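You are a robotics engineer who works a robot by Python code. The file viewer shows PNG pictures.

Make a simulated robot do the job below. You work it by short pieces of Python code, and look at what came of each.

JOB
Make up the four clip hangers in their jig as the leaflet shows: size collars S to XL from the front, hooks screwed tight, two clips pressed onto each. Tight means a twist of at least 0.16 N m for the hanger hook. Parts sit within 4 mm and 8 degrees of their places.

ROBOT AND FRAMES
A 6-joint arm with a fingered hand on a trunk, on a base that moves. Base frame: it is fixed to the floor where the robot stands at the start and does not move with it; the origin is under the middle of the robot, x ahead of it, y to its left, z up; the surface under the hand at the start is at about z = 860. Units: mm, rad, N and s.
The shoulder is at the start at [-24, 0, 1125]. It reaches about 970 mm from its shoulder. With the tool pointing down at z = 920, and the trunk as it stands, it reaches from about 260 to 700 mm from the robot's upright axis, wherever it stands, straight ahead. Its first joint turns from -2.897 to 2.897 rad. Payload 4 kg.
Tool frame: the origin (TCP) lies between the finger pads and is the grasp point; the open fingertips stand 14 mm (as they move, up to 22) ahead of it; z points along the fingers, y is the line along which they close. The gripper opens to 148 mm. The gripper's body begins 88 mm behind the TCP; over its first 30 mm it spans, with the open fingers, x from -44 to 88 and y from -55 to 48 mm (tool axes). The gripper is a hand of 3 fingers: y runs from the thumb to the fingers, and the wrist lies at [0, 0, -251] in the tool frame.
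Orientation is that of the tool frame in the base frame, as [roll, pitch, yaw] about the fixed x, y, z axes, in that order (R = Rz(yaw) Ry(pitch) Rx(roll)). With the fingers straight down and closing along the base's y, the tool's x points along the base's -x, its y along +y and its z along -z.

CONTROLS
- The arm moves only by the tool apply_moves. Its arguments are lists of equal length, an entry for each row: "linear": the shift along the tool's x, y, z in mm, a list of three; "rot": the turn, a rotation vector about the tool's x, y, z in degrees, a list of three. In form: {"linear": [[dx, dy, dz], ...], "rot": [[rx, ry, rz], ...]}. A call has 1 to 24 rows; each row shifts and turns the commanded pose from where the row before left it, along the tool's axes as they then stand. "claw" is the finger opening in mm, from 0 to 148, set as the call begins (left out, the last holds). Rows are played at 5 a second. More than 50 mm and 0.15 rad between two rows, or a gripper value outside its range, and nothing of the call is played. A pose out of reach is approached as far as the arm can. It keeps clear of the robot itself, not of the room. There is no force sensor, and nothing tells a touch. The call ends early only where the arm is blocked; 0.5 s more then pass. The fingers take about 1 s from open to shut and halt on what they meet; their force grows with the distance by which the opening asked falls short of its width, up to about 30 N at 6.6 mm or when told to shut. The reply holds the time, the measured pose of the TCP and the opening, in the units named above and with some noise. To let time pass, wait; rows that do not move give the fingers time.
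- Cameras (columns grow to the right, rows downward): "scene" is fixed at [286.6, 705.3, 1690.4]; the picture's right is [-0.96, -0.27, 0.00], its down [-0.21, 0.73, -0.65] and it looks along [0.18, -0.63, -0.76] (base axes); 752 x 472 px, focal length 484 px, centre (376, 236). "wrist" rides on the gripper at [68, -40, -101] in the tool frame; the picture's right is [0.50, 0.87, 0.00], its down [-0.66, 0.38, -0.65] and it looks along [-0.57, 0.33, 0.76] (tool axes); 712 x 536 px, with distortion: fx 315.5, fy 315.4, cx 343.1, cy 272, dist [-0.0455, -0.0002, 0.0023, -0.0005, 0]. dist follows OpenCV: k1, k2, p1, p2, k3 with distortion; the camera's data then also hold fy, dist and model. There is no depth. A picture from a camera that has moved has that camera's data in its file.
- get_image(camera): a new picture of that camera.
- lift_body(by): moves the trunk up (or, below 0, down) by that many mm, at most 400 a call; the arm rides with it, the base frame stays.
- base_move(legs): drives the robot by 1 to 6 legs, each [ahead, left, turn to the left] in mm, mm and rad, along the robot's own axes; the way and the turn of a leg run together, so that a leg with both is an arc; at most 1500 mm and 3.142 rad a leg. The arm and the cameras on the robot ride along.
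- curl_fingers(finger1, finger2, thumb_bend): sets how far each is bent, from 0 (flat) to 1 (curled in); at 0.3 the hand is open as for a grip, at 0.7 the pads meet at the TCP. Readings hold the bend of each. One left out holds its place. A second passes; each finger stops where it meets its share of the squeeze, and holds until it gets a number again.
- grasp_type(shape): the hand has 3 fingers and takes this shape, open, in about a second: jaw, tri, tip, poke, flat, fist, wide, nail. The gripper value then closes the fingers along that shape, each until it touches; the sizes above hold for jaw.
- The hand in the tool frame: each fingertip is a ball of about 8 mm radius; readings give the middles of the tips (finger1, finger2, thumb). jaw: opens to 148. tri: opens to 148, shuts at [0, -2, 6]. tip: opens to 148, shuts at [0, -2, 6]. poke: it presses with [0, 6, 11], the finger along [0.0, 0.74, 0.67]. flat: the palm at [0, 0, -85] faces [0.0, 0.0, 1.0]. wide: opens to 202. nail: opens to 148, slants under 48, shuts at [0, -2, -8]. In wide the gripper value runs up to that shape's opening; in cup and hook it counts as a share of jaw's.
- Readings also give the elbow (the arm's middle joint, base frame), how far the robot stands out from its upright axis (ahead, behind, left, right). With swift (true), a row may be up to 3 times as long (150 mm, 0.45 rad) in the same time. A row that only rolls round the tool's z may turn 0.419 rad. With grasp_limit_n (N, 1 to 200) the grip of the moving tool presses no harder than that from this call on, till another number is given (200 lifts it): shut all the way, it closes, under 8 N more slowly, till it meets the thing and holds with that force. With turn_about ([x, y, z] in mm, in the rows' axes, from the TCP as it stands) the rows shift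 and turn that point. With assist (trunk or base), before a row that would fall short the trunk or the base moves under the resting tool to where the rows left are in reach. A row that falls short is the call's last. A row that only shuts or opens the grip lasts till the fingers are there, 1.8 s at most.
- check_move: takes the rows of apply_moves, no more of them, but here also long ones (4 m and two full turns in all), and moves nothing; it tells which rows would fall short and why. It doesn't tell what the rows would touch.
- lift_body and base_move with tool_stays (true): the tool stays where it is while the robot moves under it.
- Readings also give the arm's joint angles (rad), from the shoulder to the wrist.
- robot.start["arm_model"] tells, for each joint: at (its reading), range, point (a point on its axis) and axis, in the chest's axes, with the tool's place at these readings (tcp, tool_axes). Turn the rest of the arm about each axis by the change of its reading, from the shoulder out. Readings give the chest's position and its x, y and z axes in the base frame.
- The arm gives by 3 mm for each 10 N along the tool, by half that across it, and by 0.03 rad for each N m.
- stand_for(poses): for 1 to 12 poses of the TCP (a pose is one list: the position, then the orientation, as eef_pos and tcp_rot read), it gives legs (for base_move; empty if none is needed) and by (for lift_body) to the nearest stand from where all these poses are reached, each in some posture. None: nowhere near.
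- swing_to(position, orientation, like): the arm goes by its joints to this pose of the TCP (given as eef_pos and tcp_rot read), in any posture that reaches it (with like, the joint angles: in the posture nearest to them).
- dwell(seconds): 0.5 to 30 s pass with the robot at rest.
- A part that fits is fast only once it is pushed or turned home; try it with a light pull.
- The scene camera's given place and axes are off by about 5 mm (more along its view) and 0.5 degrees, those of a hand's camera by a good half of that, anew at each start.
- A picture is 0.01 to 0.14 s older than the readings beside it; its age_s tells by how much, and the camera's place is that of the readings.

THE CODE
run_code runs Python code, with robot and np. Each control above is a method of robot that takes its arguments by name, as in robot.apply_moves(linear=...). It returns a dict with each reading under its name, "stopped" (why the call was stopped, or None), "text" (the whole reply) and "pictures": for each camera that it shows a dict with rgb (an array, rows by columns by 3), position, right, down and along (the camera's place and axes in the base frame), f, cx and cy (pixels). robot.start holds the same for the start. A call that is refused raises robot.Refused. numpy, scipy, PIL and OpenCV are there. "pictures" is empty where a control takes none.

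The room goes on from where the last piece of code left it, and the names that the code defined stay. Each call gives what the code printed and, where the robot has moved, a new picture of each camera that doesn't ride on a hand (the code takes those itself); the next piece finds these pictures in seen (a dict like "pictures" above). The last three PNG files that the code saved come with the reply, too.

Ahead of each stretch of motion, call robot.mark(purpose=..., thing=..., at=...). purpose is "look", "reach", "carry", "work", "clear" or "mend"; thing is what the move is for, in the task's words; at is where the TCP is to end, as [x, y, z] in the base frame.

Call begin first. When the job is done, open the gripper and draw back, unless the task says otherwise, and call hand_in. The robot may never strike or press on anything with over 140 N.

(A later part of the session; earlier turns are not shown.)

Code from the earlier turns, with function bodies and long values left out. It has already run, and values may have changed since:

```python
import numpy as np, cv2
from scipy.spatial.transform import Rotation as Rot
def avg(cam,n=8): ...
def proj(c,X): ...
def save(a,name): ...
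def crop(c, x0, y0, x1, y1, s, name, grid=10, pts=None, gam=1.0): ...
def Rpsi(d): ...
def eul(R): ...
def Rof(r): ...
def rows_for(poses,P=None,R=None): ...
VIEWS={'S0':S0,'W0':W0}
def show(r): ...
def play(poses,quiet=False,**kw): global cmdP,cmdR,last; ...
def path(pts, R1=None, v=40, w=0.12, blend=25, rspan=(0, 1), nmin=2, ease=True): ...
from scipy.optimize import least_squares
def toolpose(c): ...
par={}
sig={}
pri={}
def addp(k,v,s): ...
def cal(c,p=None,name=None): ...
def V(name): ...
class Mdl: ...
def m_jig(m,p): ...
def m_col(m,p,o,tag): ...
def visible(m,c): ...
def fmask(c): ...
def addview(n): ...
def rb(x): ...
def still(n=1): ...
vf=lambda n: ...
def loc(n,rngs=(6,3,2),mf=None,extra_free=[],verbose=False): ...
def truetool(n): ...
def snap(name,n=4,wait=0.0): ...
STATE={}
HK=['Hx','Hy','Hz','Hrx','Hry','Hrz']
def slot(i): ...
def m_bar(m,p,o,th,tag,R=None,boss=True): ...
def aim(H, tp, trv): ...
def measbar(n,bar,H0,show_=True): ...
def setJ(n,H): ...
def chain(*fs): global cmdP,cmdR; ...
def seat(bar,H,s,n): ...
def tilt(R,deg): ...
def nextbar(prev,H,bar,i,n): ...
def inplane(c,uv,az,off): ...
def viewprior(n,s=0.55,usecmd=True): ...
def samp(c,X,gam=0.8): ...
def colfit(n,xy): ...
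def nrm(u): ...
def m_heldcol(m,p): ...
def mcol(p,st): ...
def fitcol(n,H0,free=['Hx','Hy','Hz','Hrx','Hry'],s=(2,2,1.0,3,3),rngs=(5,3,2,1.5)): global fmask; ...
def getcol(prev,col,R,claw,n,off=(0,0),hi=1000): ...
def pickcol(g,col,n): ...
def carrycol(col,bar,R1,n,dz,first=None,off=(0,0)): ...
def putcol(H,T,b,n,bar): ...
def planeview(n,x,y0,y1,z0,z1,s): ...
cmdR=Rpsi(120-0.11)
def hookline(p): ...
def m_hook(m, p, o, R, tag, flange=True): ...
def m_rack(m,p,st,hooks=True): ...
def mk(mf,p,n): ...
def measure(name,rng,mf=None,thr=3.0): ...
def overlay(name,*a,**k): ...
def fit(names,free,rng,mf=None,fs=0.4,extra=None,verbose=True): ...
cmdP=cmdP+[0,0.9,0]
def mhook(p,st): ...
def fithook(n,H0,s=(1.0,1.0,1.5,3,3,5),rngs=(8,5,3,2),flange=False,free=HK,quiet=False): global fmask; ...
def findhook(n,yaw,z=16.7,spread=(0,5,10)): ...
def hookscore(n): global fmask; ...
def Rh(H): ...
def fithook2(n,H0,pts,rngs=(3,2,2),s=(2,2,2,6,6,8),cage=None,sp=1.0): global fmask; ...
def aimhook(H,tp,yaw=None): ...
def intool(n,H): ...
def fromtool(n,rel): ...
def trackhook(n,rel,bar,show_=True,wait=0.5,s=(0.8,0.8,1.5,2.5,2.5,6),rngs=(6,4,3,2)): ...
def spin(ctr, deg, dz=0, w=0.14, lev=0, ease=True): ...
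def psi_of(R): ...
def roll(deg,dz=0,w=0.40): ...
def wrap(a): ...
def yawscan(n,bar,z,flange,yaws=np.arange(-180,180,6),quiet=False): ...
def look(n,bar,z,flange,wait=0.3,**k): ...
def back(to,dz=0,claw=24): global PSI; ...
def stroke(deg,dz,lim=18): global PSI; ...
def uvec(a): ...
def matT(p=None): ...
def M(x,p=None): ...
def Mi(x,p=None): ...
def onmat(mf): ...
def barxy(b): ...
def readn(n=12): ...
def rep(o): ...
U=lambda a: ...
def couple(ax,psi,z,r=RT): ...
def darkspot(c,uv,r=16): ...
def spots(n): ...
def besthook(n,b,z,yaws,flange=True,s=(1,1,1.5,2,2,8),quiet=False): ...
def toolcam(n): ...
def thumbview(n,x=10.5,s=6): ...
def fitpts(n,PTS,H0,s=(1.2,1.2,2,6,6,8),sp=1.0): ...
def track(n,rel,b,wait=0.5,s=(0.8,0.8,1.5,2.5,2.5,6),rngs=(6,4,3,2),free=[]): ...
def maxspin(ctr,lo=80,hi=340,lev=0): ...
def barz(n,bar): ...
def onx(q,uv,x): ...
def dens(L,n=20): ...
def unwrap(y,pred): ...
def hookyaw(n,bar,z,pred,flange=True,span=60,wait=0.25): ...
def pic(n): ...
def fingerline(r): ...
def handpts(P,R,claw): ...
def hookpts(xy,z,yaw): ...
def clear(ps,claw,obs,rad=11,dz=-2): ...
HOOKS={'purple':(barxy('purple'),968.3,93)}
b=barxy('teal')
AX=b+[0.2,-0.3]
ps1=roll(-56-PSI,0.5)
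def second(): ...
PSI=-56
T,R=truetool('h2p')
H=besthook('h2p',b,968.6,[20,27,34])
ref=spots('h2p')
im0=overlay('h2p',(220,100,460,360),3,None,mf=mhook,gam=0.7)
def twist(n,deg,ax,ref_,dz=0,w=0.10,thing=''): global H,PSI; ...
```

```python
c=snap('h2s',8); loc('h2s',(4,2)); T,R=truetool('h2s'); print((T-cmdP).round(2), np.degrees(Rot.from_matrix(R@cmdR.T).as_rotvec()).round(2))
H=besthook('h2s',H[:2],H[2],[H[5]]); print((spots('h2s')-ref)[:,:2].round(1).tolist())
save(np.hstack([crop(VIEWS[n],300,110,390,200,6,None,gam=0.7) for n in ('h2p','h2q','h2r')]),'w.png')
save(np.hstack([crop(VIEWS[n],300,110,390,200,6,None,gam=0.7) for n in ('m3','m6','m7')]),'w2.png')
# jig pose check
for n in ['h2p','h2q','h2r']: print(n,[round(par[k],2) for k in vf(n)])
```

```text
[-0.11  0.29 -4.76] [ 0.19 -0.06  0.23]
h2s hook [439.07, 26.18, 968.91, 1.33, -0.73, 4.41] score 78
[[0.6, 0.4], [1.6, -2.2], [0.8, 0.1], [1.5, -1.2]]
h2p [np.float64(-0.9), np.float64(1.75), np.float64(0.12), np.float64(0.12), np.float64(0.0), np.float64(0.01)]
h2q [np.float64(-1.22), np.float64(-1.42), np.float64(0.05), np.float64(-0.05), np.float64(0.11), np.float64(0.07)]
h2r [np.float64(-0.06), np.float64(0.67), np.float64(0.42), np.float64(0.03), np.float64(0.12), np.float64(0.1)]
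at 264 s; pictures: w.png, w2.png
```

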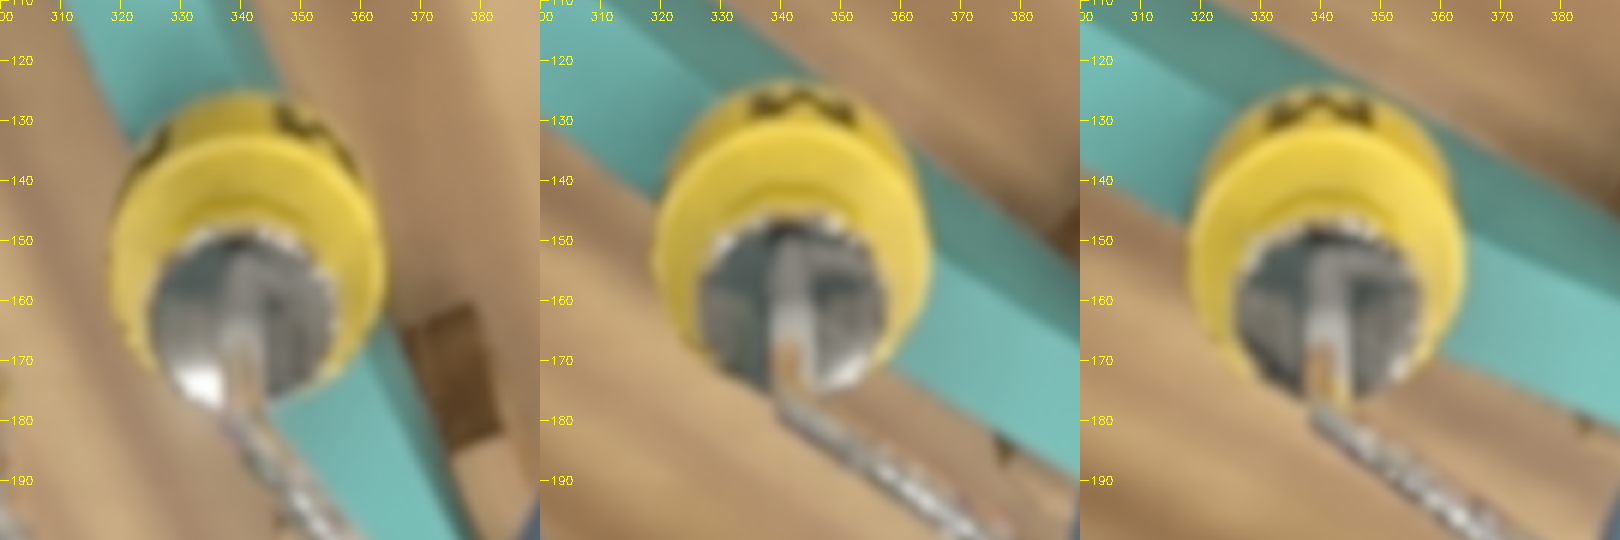

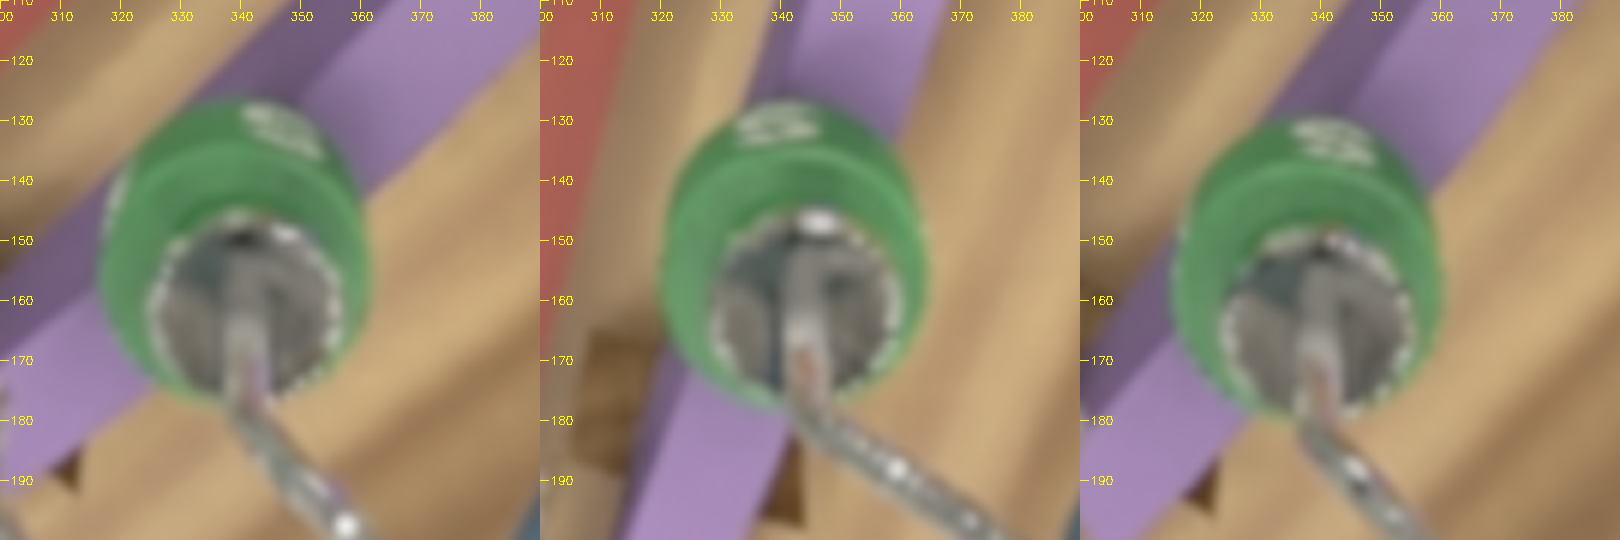

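```python
twist('h2t',8,AX+[-0.3,-0.2],ref,thing='hook of the teal hanger',w=0.08)
```

```text
t 265.0 pos [426.8, 20.0, 1027.6] err [ 0.5 -0.8 -3.5] roterr [ 0.12 -0.14  0.71] grip 39.0 bend [0.59, 0.6, 0.59] stop None
   tips [[25.2, 13.5, 7.3], [-24.7, 13.8, 6.0], [0.0, -27.0, 5.6]] q [-0.422, 0.298, 0.0, 1.784, -0.066, 0.937, 2.225]
PSI -102 tool-cmd [-0.43  0.17 -4.84] [0.09 0.01 0.6 ]
h2t hook [439.29, 26.1, 968.98, 0.5, 0.39, -0.08] score 88
yaw-psi 101.9 spots [[2.2, 0.8], [3.4, -2.4], [4.0, 1.3], [4.1, -1.5]]
at 265 s; pictures: scene, w.png
```

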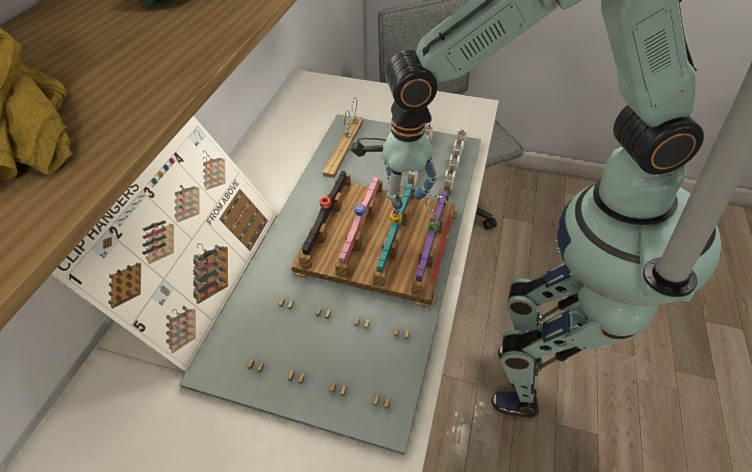

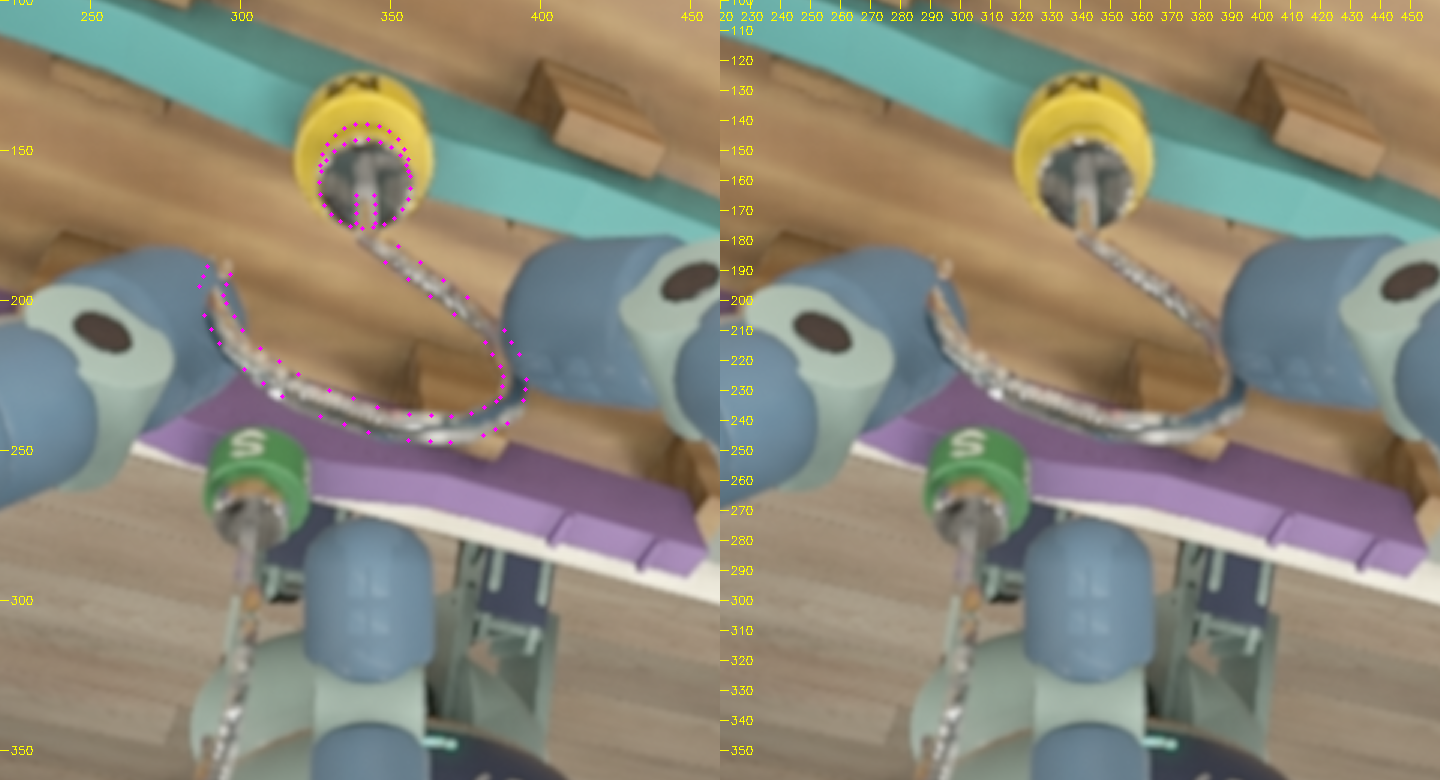

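```python
twist('h2u',7,AX+[-0.3,-0.2],ref,thing='hook of the teal hanger',w=0.08)
```

```text
t 266.1 pos [425.5, 21.1, 1027.0] err [-0.4 -1.3 -4.1] roterr [-0.06 -0.1   0.61] grip 38.1 bend [0.59, 0.6, 0.6] stop None
   tips [[25.2, 13.5, 7.3], [-24.7, 13.8, 6.0], [0.0, -27.0, 5.6]] q [-0.426, 0.3, 0.0, 1.784, -0.068, 0.939, 2.354]
PSI -109 tool-cmd [-0.24 -0.43 -4.82] [0.09 0.08 0.46]
h2u hook [439.27, 25.76, 969.2, 1.13, 1.07, -5.1] score 81
yaw-psi 103.9 spots [[1.8, 0.5], [2.0, -3.0], [4.7, 2.4], [1.6, -1.5]]
at 266 s; pictures: scene, w.png
```

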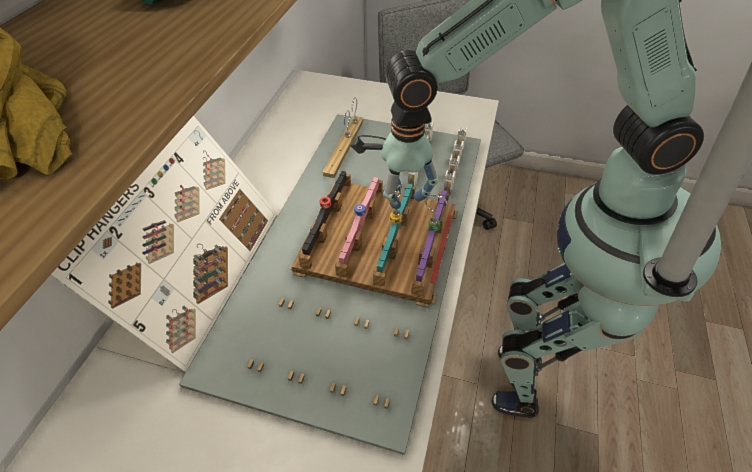

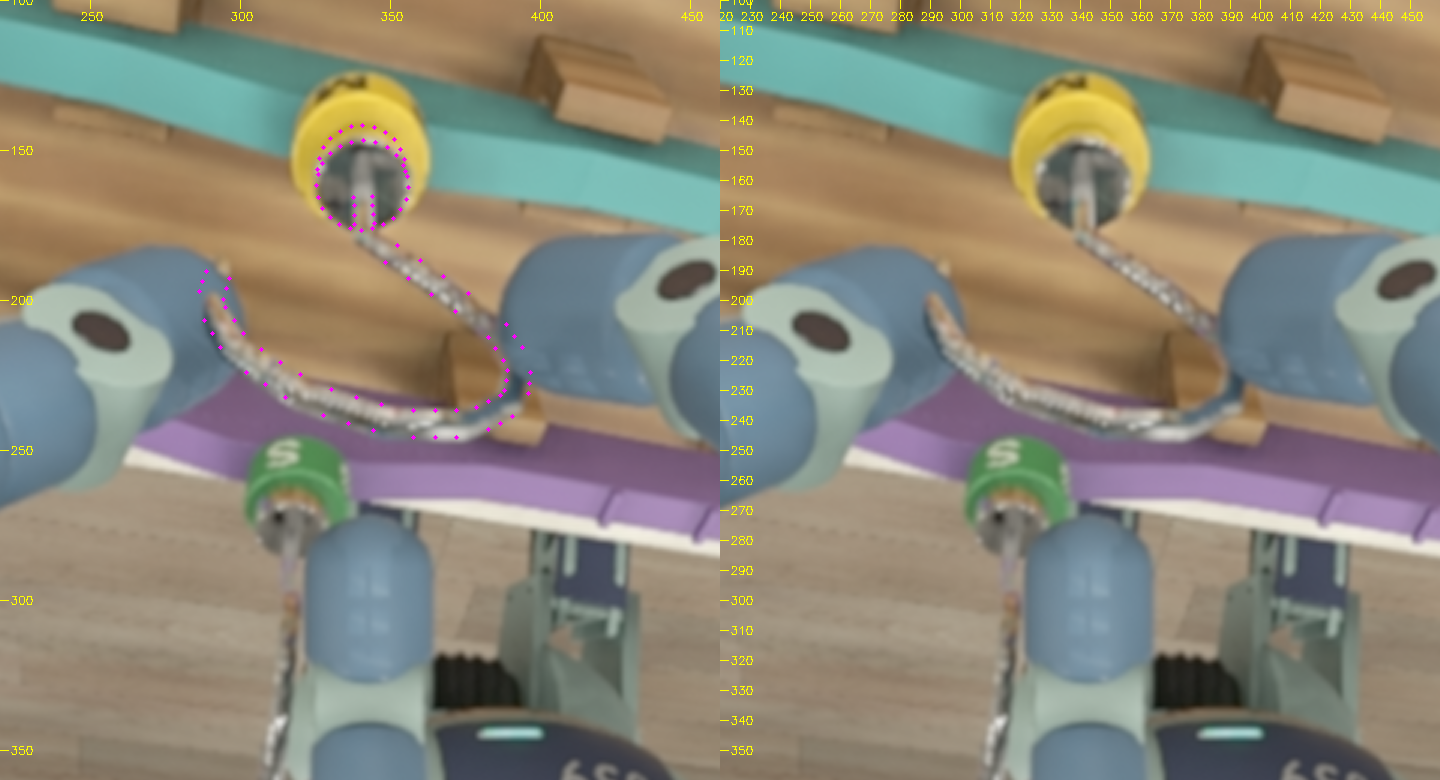

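```python
twist('h2v',15,AX+[-0.3,-0.2],ref,thing='hook of the teal hanger',w=0.08)
```

```text
t 267.7 pos [425.6, 25.8, 1028.2] err [ 0.  -0.1 -2.9] roterr [-0.16  0.03  0.94] grip 39.2 bend [0.58, 0.6, 0.6] stop None
   tips [[26.3, 14.9, 5.8], [-22.9, 13.8, 7.5], [0.0, -27.0, 5.6]] q [-0.433, 0.304, 0.0, 1.775, -0.072, 0.944, 2.62]
PSI -124 tool-cmd [ 0.23 -0.43 -4.65] [-0.08 -0.02  0.96]
h2v hook [438.99, 25.29, 967.72, 0.62, 1.51, -16.41] score 86
yaw-psi 107.6 spots [[2.3, 0.6], [5.3, -5.5], [7.0, 4.7], [5.9, -2.9]]
at 268 s; pictures: scene, w.png
```

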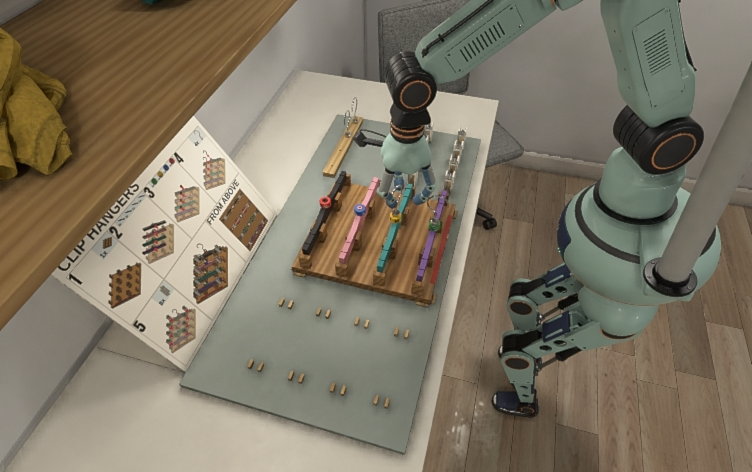

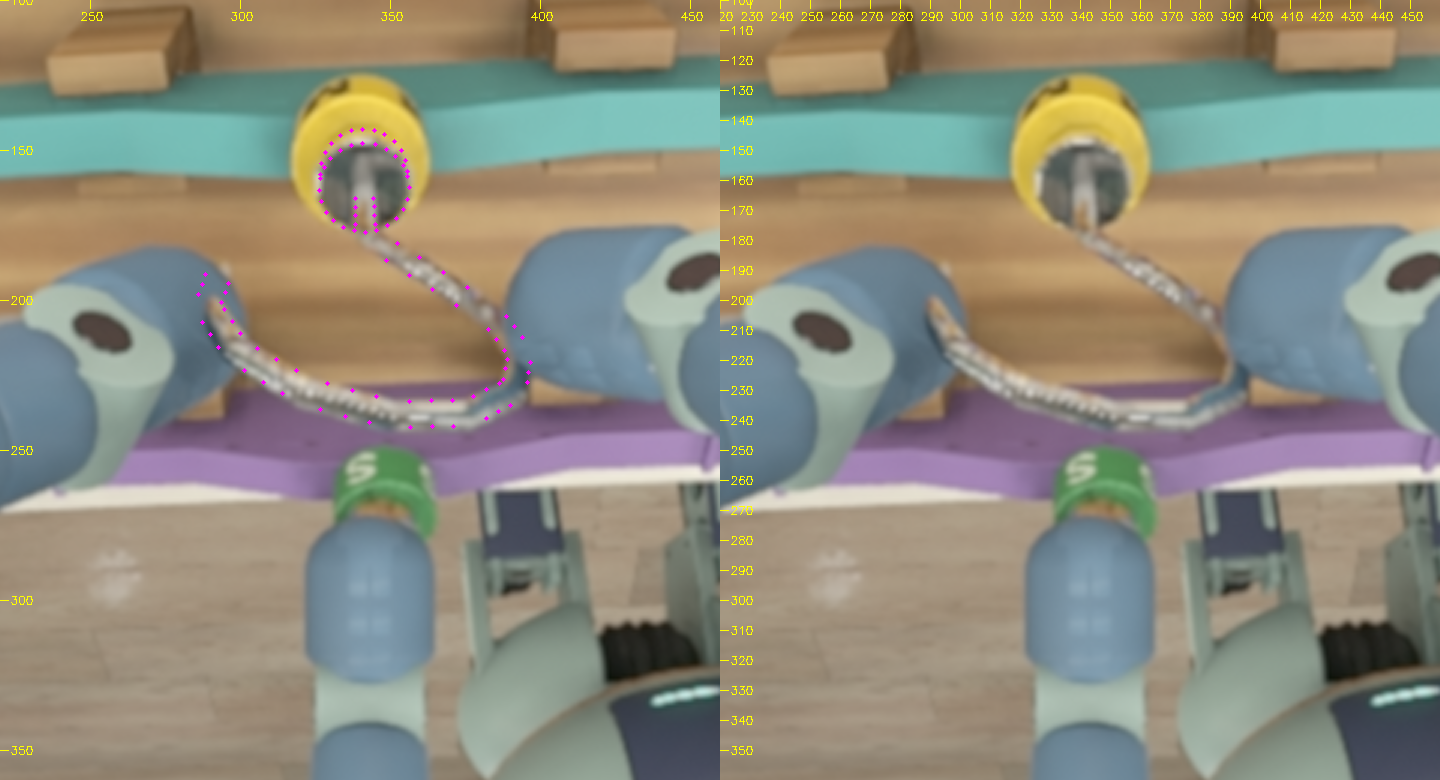

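```python
HOOKS['teal']=(barxy('teal'),968.5,-16.4); STATE['hk1']='on'
A2=AX+[-0.3,-0.2]; A1=np.array([358.0,26.3])
p1,R1=couple(A1,8,1031.0)
ps=chain(lambda:spin(A2,18,w=0.14,ease=False),lambda:path([np.r_[cmdP[:2],1074],np.r_[p1[:2],1074],p1],R1,v=24,w=0.145,blend=12,rspan=(0.2,0.8)))
obs=[hookpts(*HOOKS[k]) for k in HOOKS]
print(len(ps)); print(clear(ps,39,obs,dz=-4.6).T)
```

```text
29
[[ 6.6  8.9 12.3 12.7 13.9 15.6 17.5 20.2 24.  29.5 33.7 35.5 36.1 31.
  25.3 21.  17.2 15.  15.2 15.4 14.4 12.4  9.4  5.9  3.7  2.3  1.8  1.8
   1.8]
 [-3.7 -1.5  0.7  0.7  0.8  1.4  3.1  6.2 10.2 14.2 16.9 17.1 15.8 15.2
  16.1 18.8 23.1 28.6 35.1 41.9 47.5 51.  45.8 43.6 42.3 41.3 40.4 39.9
  39.8]]
at 268 s; pictures: none, as the robot has not moved
```

```python
ps=spin(A2,26,w=0.145,ease=False)
robot.mark(purpose="clear",thing="hook of the teal hanger",at=[round(float(v),1) for v in ps[-1][0]])
play(ps); PSI+=26
c=snap('h2w',6,0.2); loc('h2w',(4,2)); T,R=truetool('h2w'); print((T-cmdP).round(2), np.degrees(Rot.from_matrix(R@cmdR.T).as_rotvec()).round(2))
H=besthook('h2w',H[:2],968.5,[-20,-16,-12]); HOOKS['teal']=(barxy('teal'),968.5,H[5])
p1,R1=couple(A1,9,1031.0)
ps=path([np.r_[cmdP[:2],1074],np.r_[p1[:2],1074],p1],R1,v=24,w=0.148,blend=12,rspan=(0.13,0.85))
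cl=clear(ps,39,[hookpts(*HOOKS[k]) for k in HOOKS],dz=-4.6); print(len(ps),cl.T)
assert cl.min()>0
robot.mark(purpose="reach",thing="hook of the purple hanger",at=[round(float(v),1) for v in p1])
play(ps); PSI=9
c=snap('h1a',8,0.3); loc('h1a',(4,2)); T,R=truetool('h1a'); print((T-cmdP).round(2), np.degrees(Rot.from_matrix(R@cmdR.T).as_rotvec()).round(2))
H=besthook('h1a',A1,968.3,[89,93,97]); ref=spots('h1a')
save(overlay('h1a',(220,100,460,360),3,None,mf=mhook,gam=0.7),'w.png')
```

```text
t 269.0 pos [426.2, 19.6, 1028.3] err [-0.4 -0.3 -2.8] roterr [-0.11 -0.16  0.21] grip 35.8 bend [0.64, 0.6, 0.6] stop None
   tips [[15.8, 13.3, 4.2], [-22.9, 13.8, 7.5], [0.0, -27.0, 5.6]] q [-0.421, 0.297, 0.0, 1.782, -0.07, 0.941, 2.164]
[-0.1  -0.04 -3.45] [-0.03  0.    0.08]
h2w hook [439.09, 25.8, 969.09, -0.18, 0.61, -17.46] score 83
20 [[18.2 19.3 21.1 26.2 33.4 39.7 39.6 31.4 24.4 19.5 15.5 14.9 15.3 13.
   9.4  6.   3.3  2.2  2.1  2.2]
 [ 3.8  3.7  4.6  8.2 12.3 15.7 16.1 14.6 15.4 19.2 25.3 33.1 41.5 47.4
  49.4 43.3 40.9 39.7 39.  38.7]]
t 273.5 pos [367.4, 15.1, 1027.4] err [ 0.7 -0.5 -3.6] roterr [ 0.13 -0.07  0.18] grip 38.5 bend [0.6, 0.6, 0.6] stop None
   tips [[22.4, 14.4, 6.6], [-22.9, 13.8, 7.5], [-0.6, -28.6, 6.0]] q [-0.466, 0.173, 0.0, 1.983, -0.077, 0.866, 0.351]
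[ 0.49 -0.9  -4.71] [ 0.12 -0.23  0.15]
h1a hook [359.05, 25.87, 968.92, -0.29, -0.85, 93.71] score 84
at 273 s; pictures: scene, w.png
```

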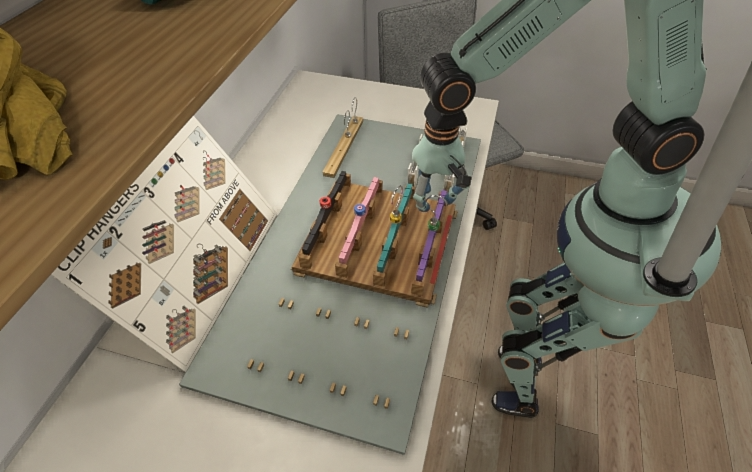

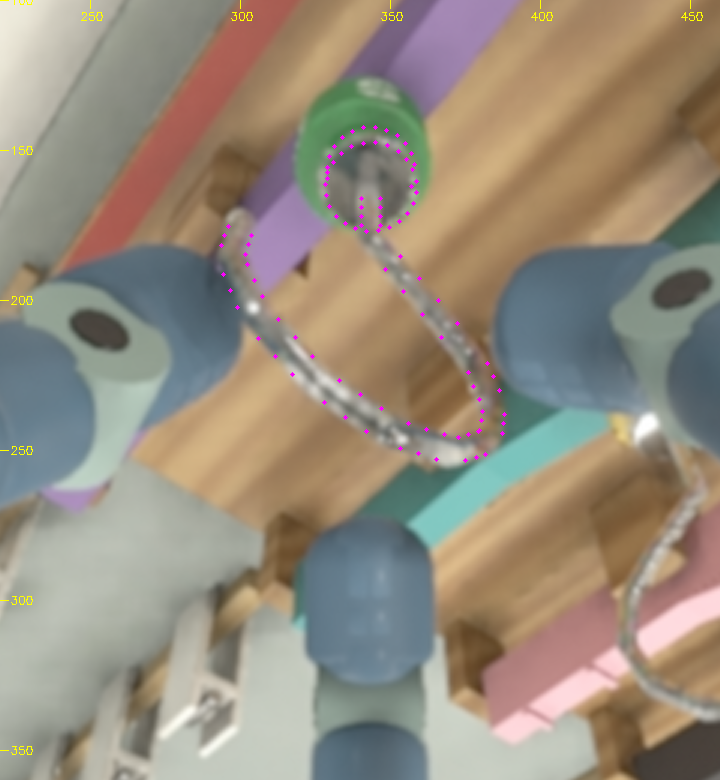

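```python
A1=np.array([358.1,26.6])
twist('h1b',36,A1,ref,thing='hook of the purple hanger',w=0.10)
```

```text
t 275.7 pos [358.2, 12.5, 1027.2] err [-0.4 -0.2 -3.8] roterr [ 0.01 -0.11  0.71] grip 39.3 bend [0.57, 0.6, 0.6] stop None
   tips [[28.7, 14.5, 6.6], [-22.9, 13.8, 7.5], [0.8, -27.2, 6.7]] q [-0.469, 0.154, 0.0, 2.012, -0.08, 0.857, 0.979]
PSI -27 tool-cmd [ 0.18 -0.24 -3.82] [ 0.13 -0.17  0.53]
h1b hook [359.16, 26.28, 968.3, -0.11, -0.23, 78.01] score 70
yaw-psi 105.0 spots [[1.2, 0.6], [9.2, -9.7], [0.5, -1.1], [7.7, -4.3]]
at 276 s; pictures: scene, w.png
```

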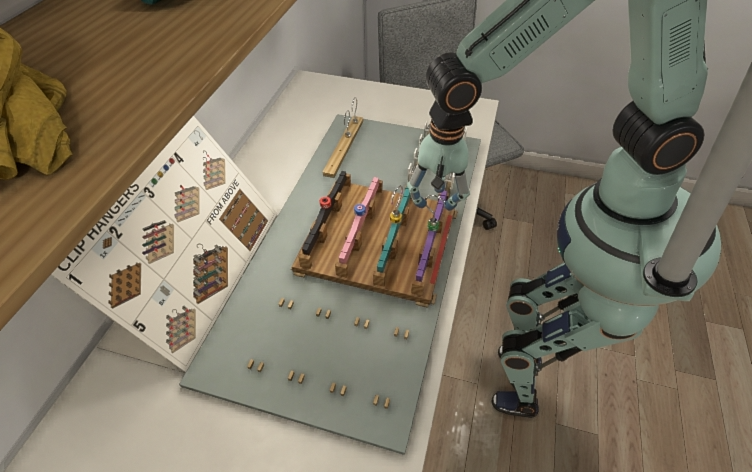

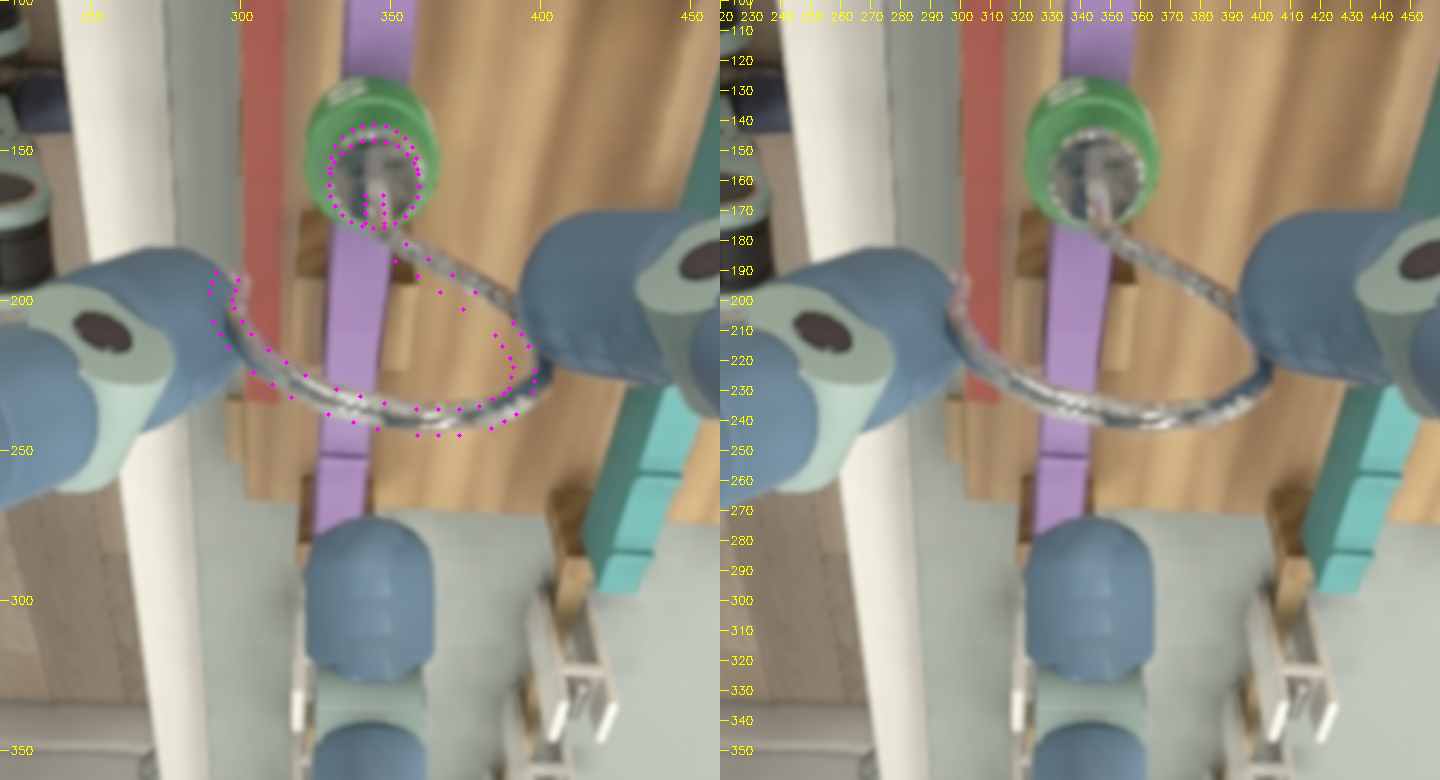

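```python
c=snap('h1c',8); loc('h1c',(4,2)); T,R=truetool('h1c'); print((T-cmdP).round(2), np.degrees(Rot.from_matrix(R@cmdR.T).as_rotvec()).round(2))
best=None
for y in (76,80,84):
  for ry in (0,1.5,3):
    Hn=fithook('h1c',[359.2,26.3,968.3,0,ry,y],flange=True,s=(1,1,1.5,2,2,8),rngs=(5,3,2),quiet=True); s_=hookscore('h1c')
    if best is None or s_>best[0]: best=(s_,Hn)
H=best[1]; par.update(zip(HK,H)); print(best[0],H.round(2).tolist(),(spots('h1c')-ref)[:,:2].round(1).tolist())
save(np.hstack([overlay('h1c',(220,100,460,360),3,None,mf=mhook,gam=0.7),crop(c,220,100,460,360,3,None,gam=0.7)]),'w.png')
```

```text
[ 0.2  -0.26 -3.85] [ 0.13 -0.17  0.53]
85.20917272567749 [359.22, 26.33, 967.59, 0.23, 2.47, 85.38] [[1.2, 0.6], [9.2, -9.7], [0.5, -1.1], [7.7, -4.3]]
at 276 s; pictures: w.png
```

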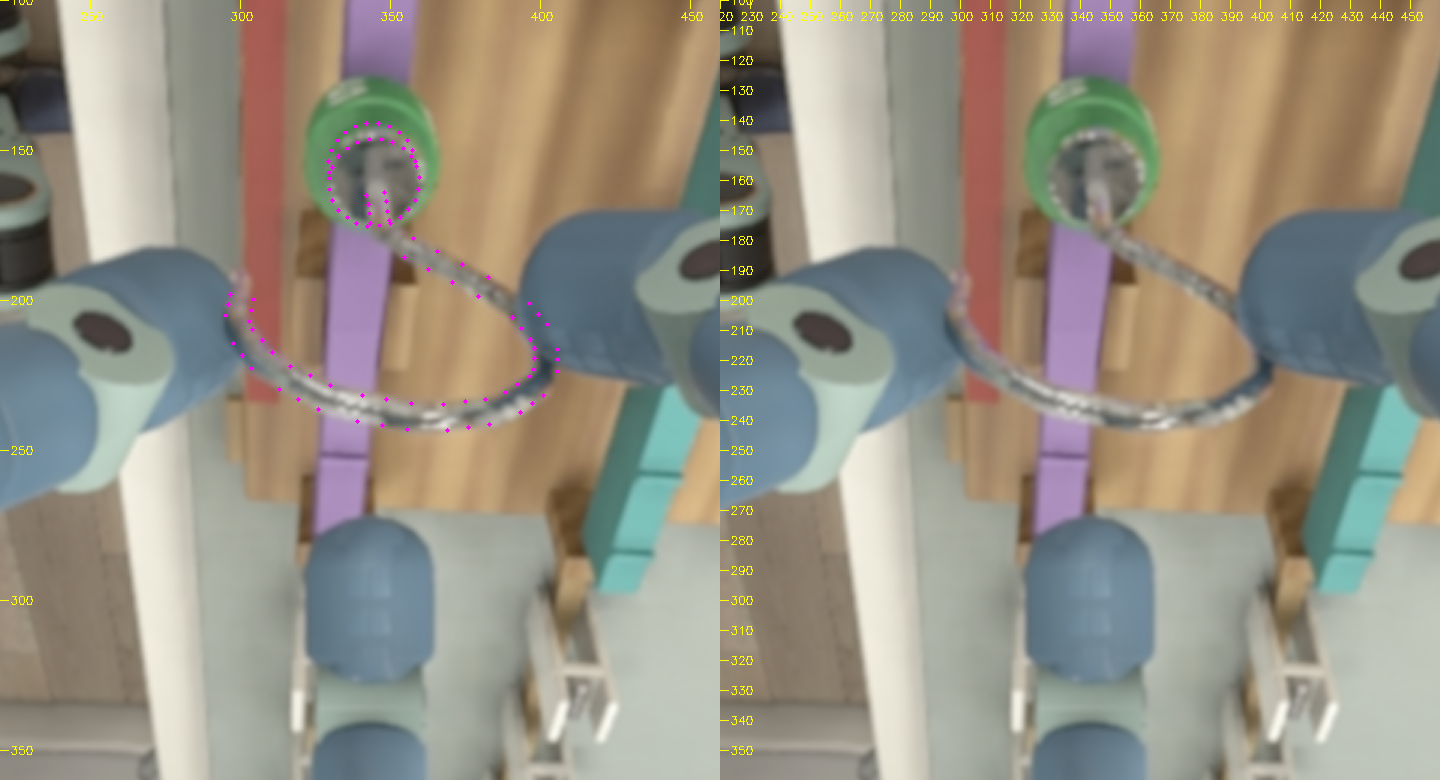

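```python
def besthook(n,b,z,yaws,flange=True,s=(1,1,1.5,2,2,8),quiet=False,tilts=((0,0),(0,2.2),(0,-2.2))):
    best=None
    for y in yaws:
      for rx,ry in tilts:
        Hn=fithook(n,[b[0],b[1],z,rx,ry,y],flange=flange,s=s,rngs=(6,4,3,2),quiet=True); s_=hookscore(n)
        if best is None or s_>best[0]: best=(s_,Hn)
    par.update(zip(HK,best[1]))
    if not quiet: print(n,'hook',best[1].round(2).tolist(),'score',round(best[0]))
    return best[1]
def twist(n,deg,ax,ref_,dz=0,w=0.10,thing='',off=0):
    global PSI,H
    ps=spin(ax,-deg,dz=dz,w=w); robot.mark(purpose="work",thing=thing,at=[round(float(v),1) for v in ps[-1][0]])
    play(ps); PSI-=deg
    c=snap(n,8,0.4); loc(n,(4,2)); T,R=truetool(n); e=np.degrees(Rot.from_matrix(R@cmdR.T).as_rotvec()); print('PSI',PSI,'tool-cmd',(T-cmdP).round(2), e.round(2))
    H=besthook(n,H[:2],968.5,[PSI+off+100,PSI+off+106,PSI+off+112]); print('yaw-psi',round((H[5]-PSI-off)%360,1),'spots',(spots(n)-ref_)[:,:2].round(1).tolist())
    save(np.hstack([overlay(n,(220,100,460,360),3,None,mf=mhook,gam=0.7),crop(c,220,100,460,360,3,None,gam=0.7)]),'w.png'); return e[2]
twist('h1d',6,A1,ref,thing='hook of the purple hanger',w=0.06)
```

```text
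t 277.0 pos [357.2, 13.3, 1029.2] err [ 0.1  0.6 -1.8] roterr [ 0.08 -0.3   0.35] grip 39.9 bend [0.68, 0.6, 0.58] stop None
   tips [[10.9, 12.6, 1.5], [-22.9, 13.8, 7.5], [-0.1, -27.5, 5.2]] q [-0.471, 0.15, 0.0, 2.018, -0.08, 0.853, 1.089]
PSI -33 tool-cmd [ 1.   -0.27 -4.09] [ 0.06 -0.26  0.34]
h1d hook [360.16, 25.6, 968.82, 0.05, 3.22, 70.02] score 40
yaw-psi 103.0 spots [[-2.2, 0.2], [-2.8, -15.1], [-5.7, -2.0], [-18.5, 9.9]]
at 277 s; pictures: scene, w.png
```

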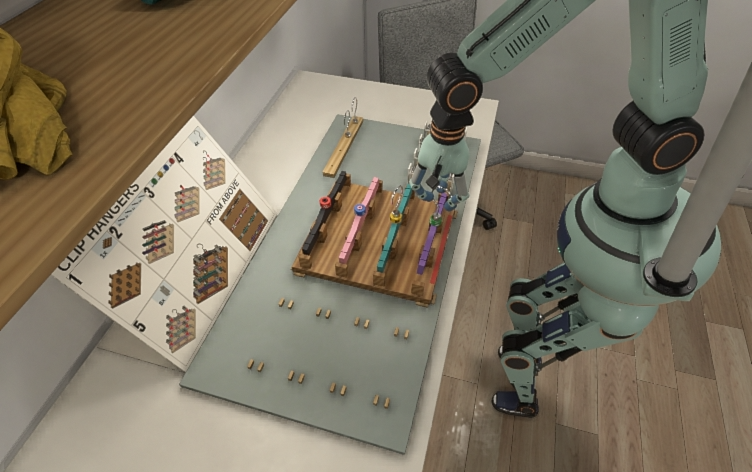

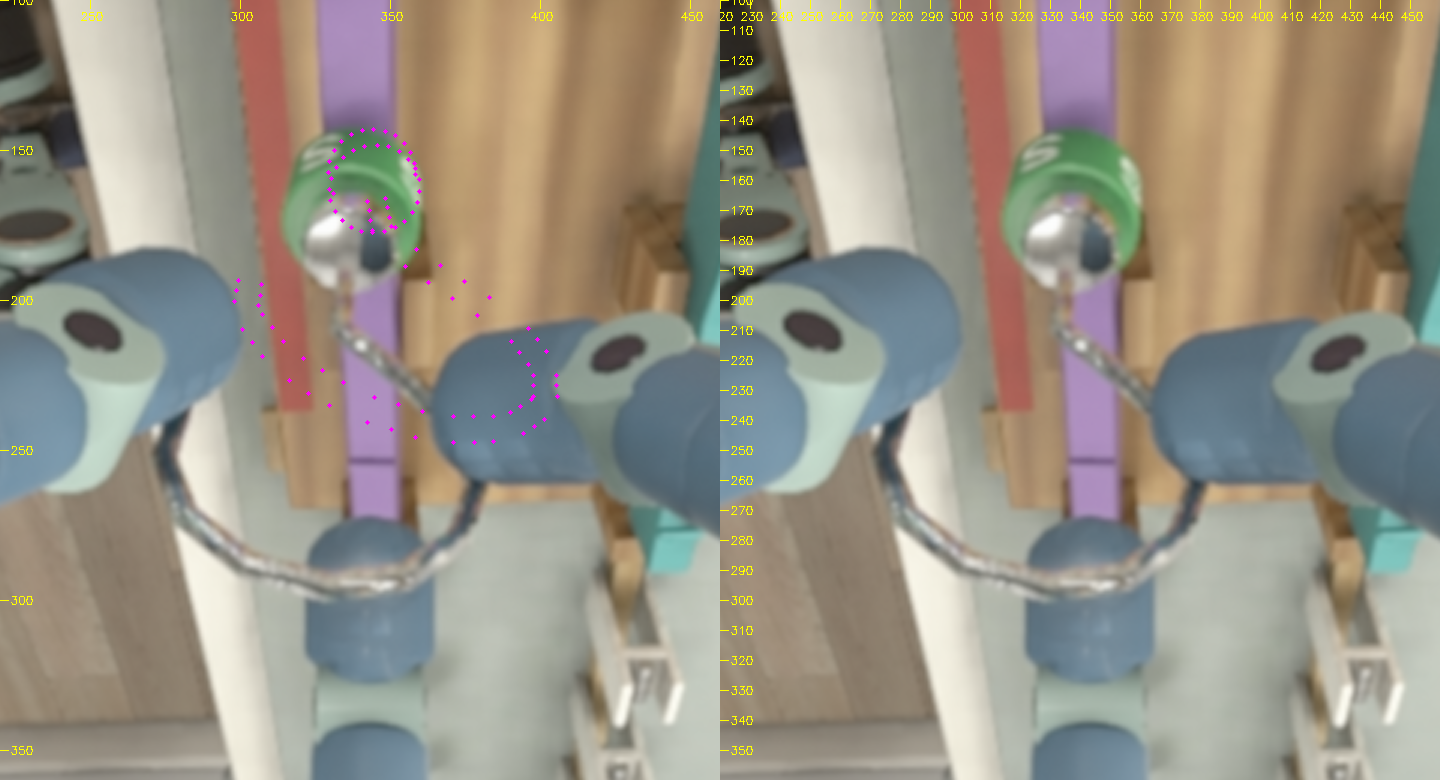

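```python
c=snap('h1e',8); S4=avg('scene',8); S4['st']=dict(STATE); VIEWS['S4']=S4
overlay('h1d',(0,0,712,536),1.6,'w.png'); save(np.hstack([overlay('S4',(380,160,480,320),5,None),crop(S4,380,160,480,320,5,None,grid=20)]),'s.png'); save(c['rgb'],'w2.png')
```

```text
at 277 s; pictures: w.png, s.png, w2.png
```

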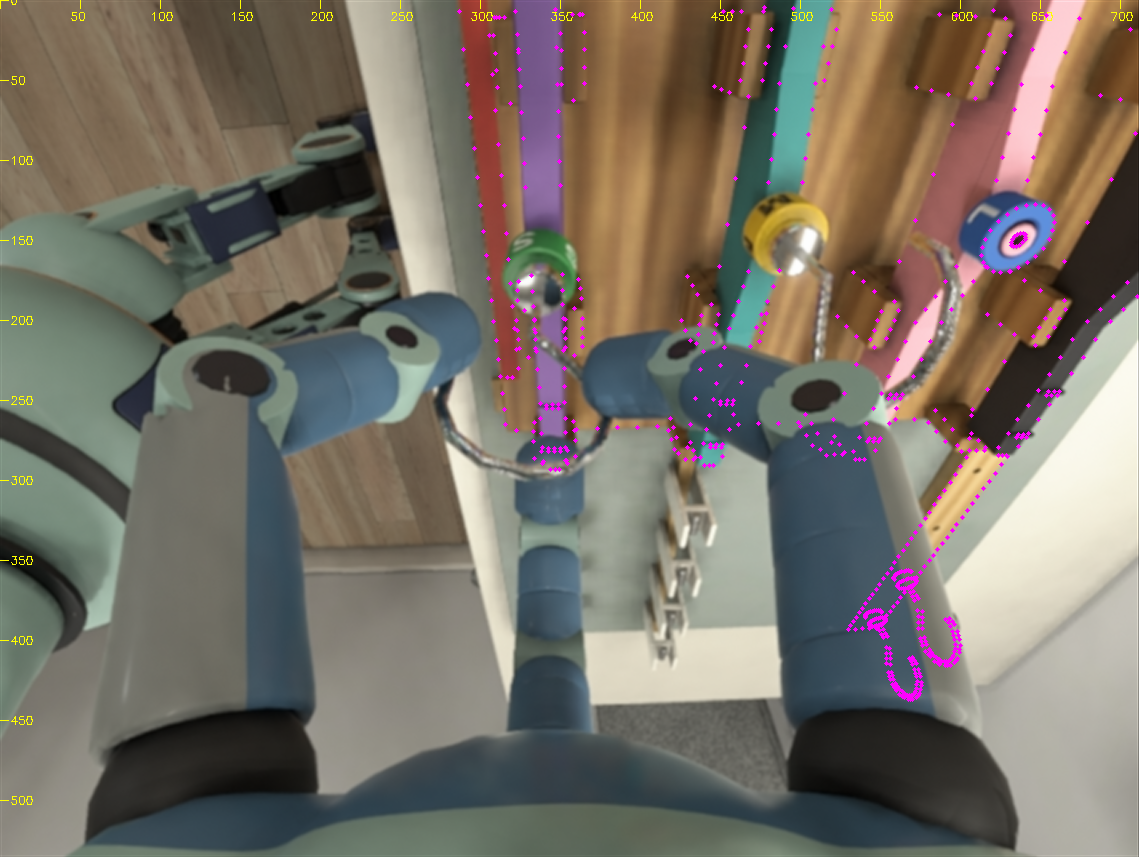

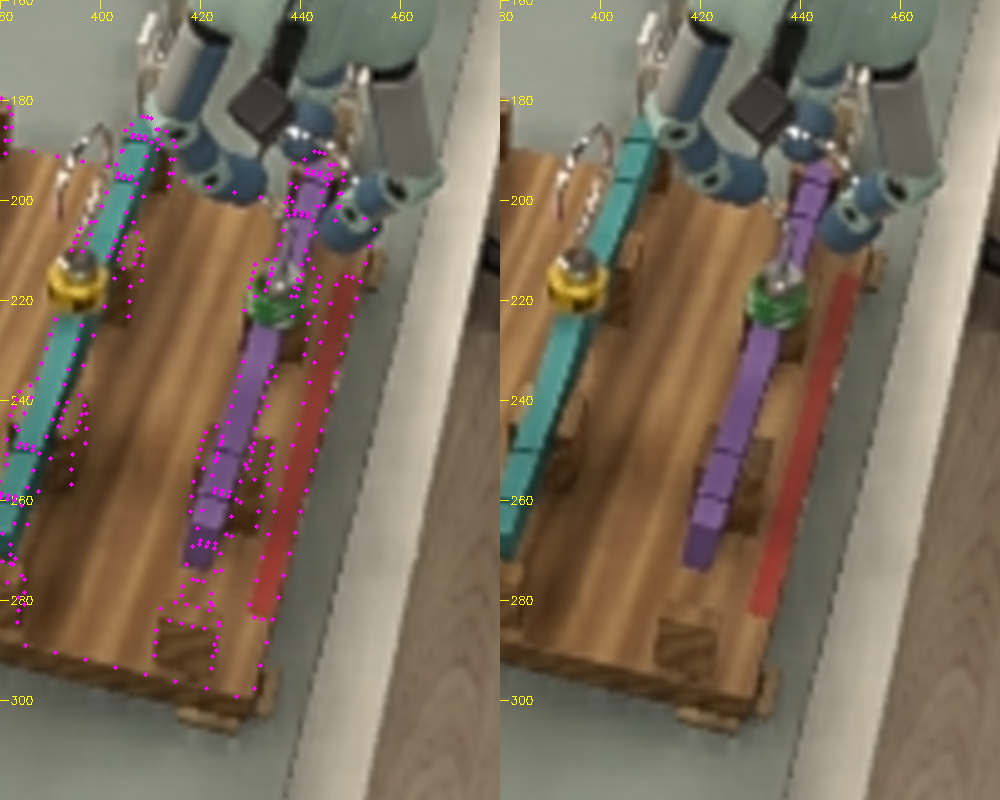

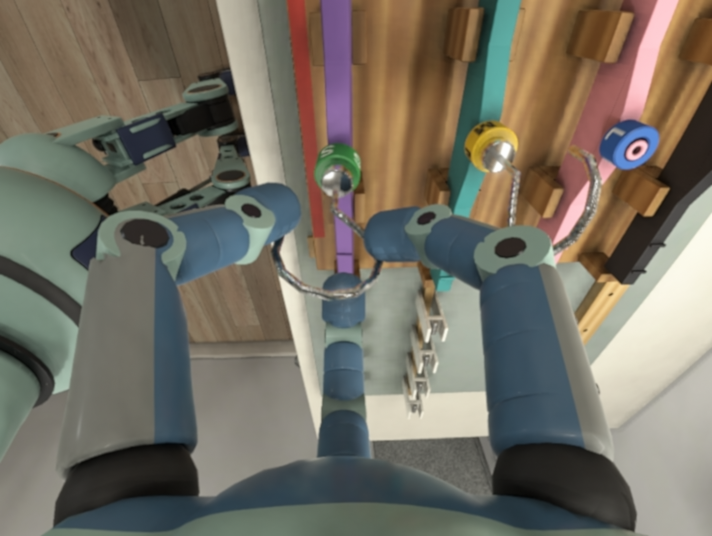

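```python
for k,v,s_ in zip(['Bx','By','Bz','Brx','Bry','Brz','Byaw'],[358.3,24,928,7,0,-0.5,84],[2,8,10,5,3,1,6]): addp(k,v,s_)
BK=['Bx','By','Bz','Brx','Bry','Brz','Byaw']
def mtip(p,st):
    m=Mdl(); R=Rot.from_euler('xyz',[p['Brx'],p['Bry'],p['Brz']],degrees=True).as_matrix(); o=np.array([p['Bx'],p['By'],p['Bz']])
    m_bar(m,p,o,0,'purple',R=R,boss=False); zb=p['zbo']-p['z0']; m.circ((0,0,zb+p['cdz']),p['cro'],24); m.block((-9,-9,zb-13),(9,9,zb-1))
    m_hook(m,p,o+R@[0,0,968.4-913.55],R@Rot.from_euler('z',p['Byaw'],degrees=True).as_matrix(),'held'); return m.done()
def bpt(p,l):
    R=Rot.from_euler('xyz',[p['Brx'],p['Bry'],p['Brz']],degrees=True).as_matrix(); return np.array([p['Bx'],p['By'],p['Bz']])+R@np.array(l,float)
z1=par['z1']-par['z0']; L_=hookline(par)
def ex(p,w=1.0):
    Rz=Rot.from_euler('z',p['Byaw'],degrees=True).as_matrix(); hk=lambda j:bpt(p,Rz@L_[j]+[0,0,54.85])
    cw=V('h1d'); cs=V('S4')
    return np.concatenate([(proj(cw,hk(0))-(336,183)),(proj(cw,hk(1))-(335,210)),(proj(cw,hk(6))-(338,294))*[0.3,1],(proj(cw,hk(9))-(274,252))*[1,0.3],(proj(cw,bpt(p,(0,-81.46,z1+2.5)))-(344,253.5)),(proj(cs,bpt(p,(0,81.46,z1+2.5)))-(424.5,250.3))*2,(proj(cs,bpt(p,(0,108.5,z1+2.5)))-(422.3,259.2))*2])*w
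sol=least_squares(lambda x:np.r_[ex({**par,**dict(zip(BK,x))}),[(a-pri[k])/sig[k] for a,k in zip(x,BK)]],[par[k] for k in BK]); par.update(zip(BK,sol.x)); print(sol.x.round(2),sol.fun.round(1))
for rng in (4,3,2): sd=fit(['h1d','S4'],BK,rng,mf=mtip,extra=lambda p:ex(p,0.3))
print([round(par[k],2) for k in BK]); print('left end',bpt(par,(0,125,0)).round(1),'right end',bpt(par,(0,-125,0)).round(1),'slot',M([341.3,23.2]))
save(np.hstack([overlay('h1d',(240,0,440,320),3,None,mf=mtip),overlay('S4',(400,170,470,290),8,None,mf=mtip)]),'w.png')
```

```text
[359.76  26.8  922.54   8.66  -3.95  -1.59  81.13] [ 0.9 -0.  -1.1 -2.3 -2.3  0.2  1.5  0.3 -0.4  1.1  1.7 -1.2  0.2 -1.1
  0.7  0.3 -0.5  0.3 -1.3 -1.1 -0.5]
rng 4 {'h1d': (118, 0.63), 'S4': (217, 0.41)}
rng 3 {'h1d': (116, 0.57), 'S4': (217, 0.38)}
rng 2 {'h1d': (115, 0.55), 'S4': (214, 0.37)}
[np.float64(359.48), np.float64(25.38), np.float64(922.01), np.float64(8.35), np.float64(-4.14), np.float64(-1.39), np.float64(76.88)]
left end [361.2 149.1 940.1] right end [357.8 -98.3 903.9] slot [358.45494208  26.6890705 ]
at 277 s; pictures: w.png
```

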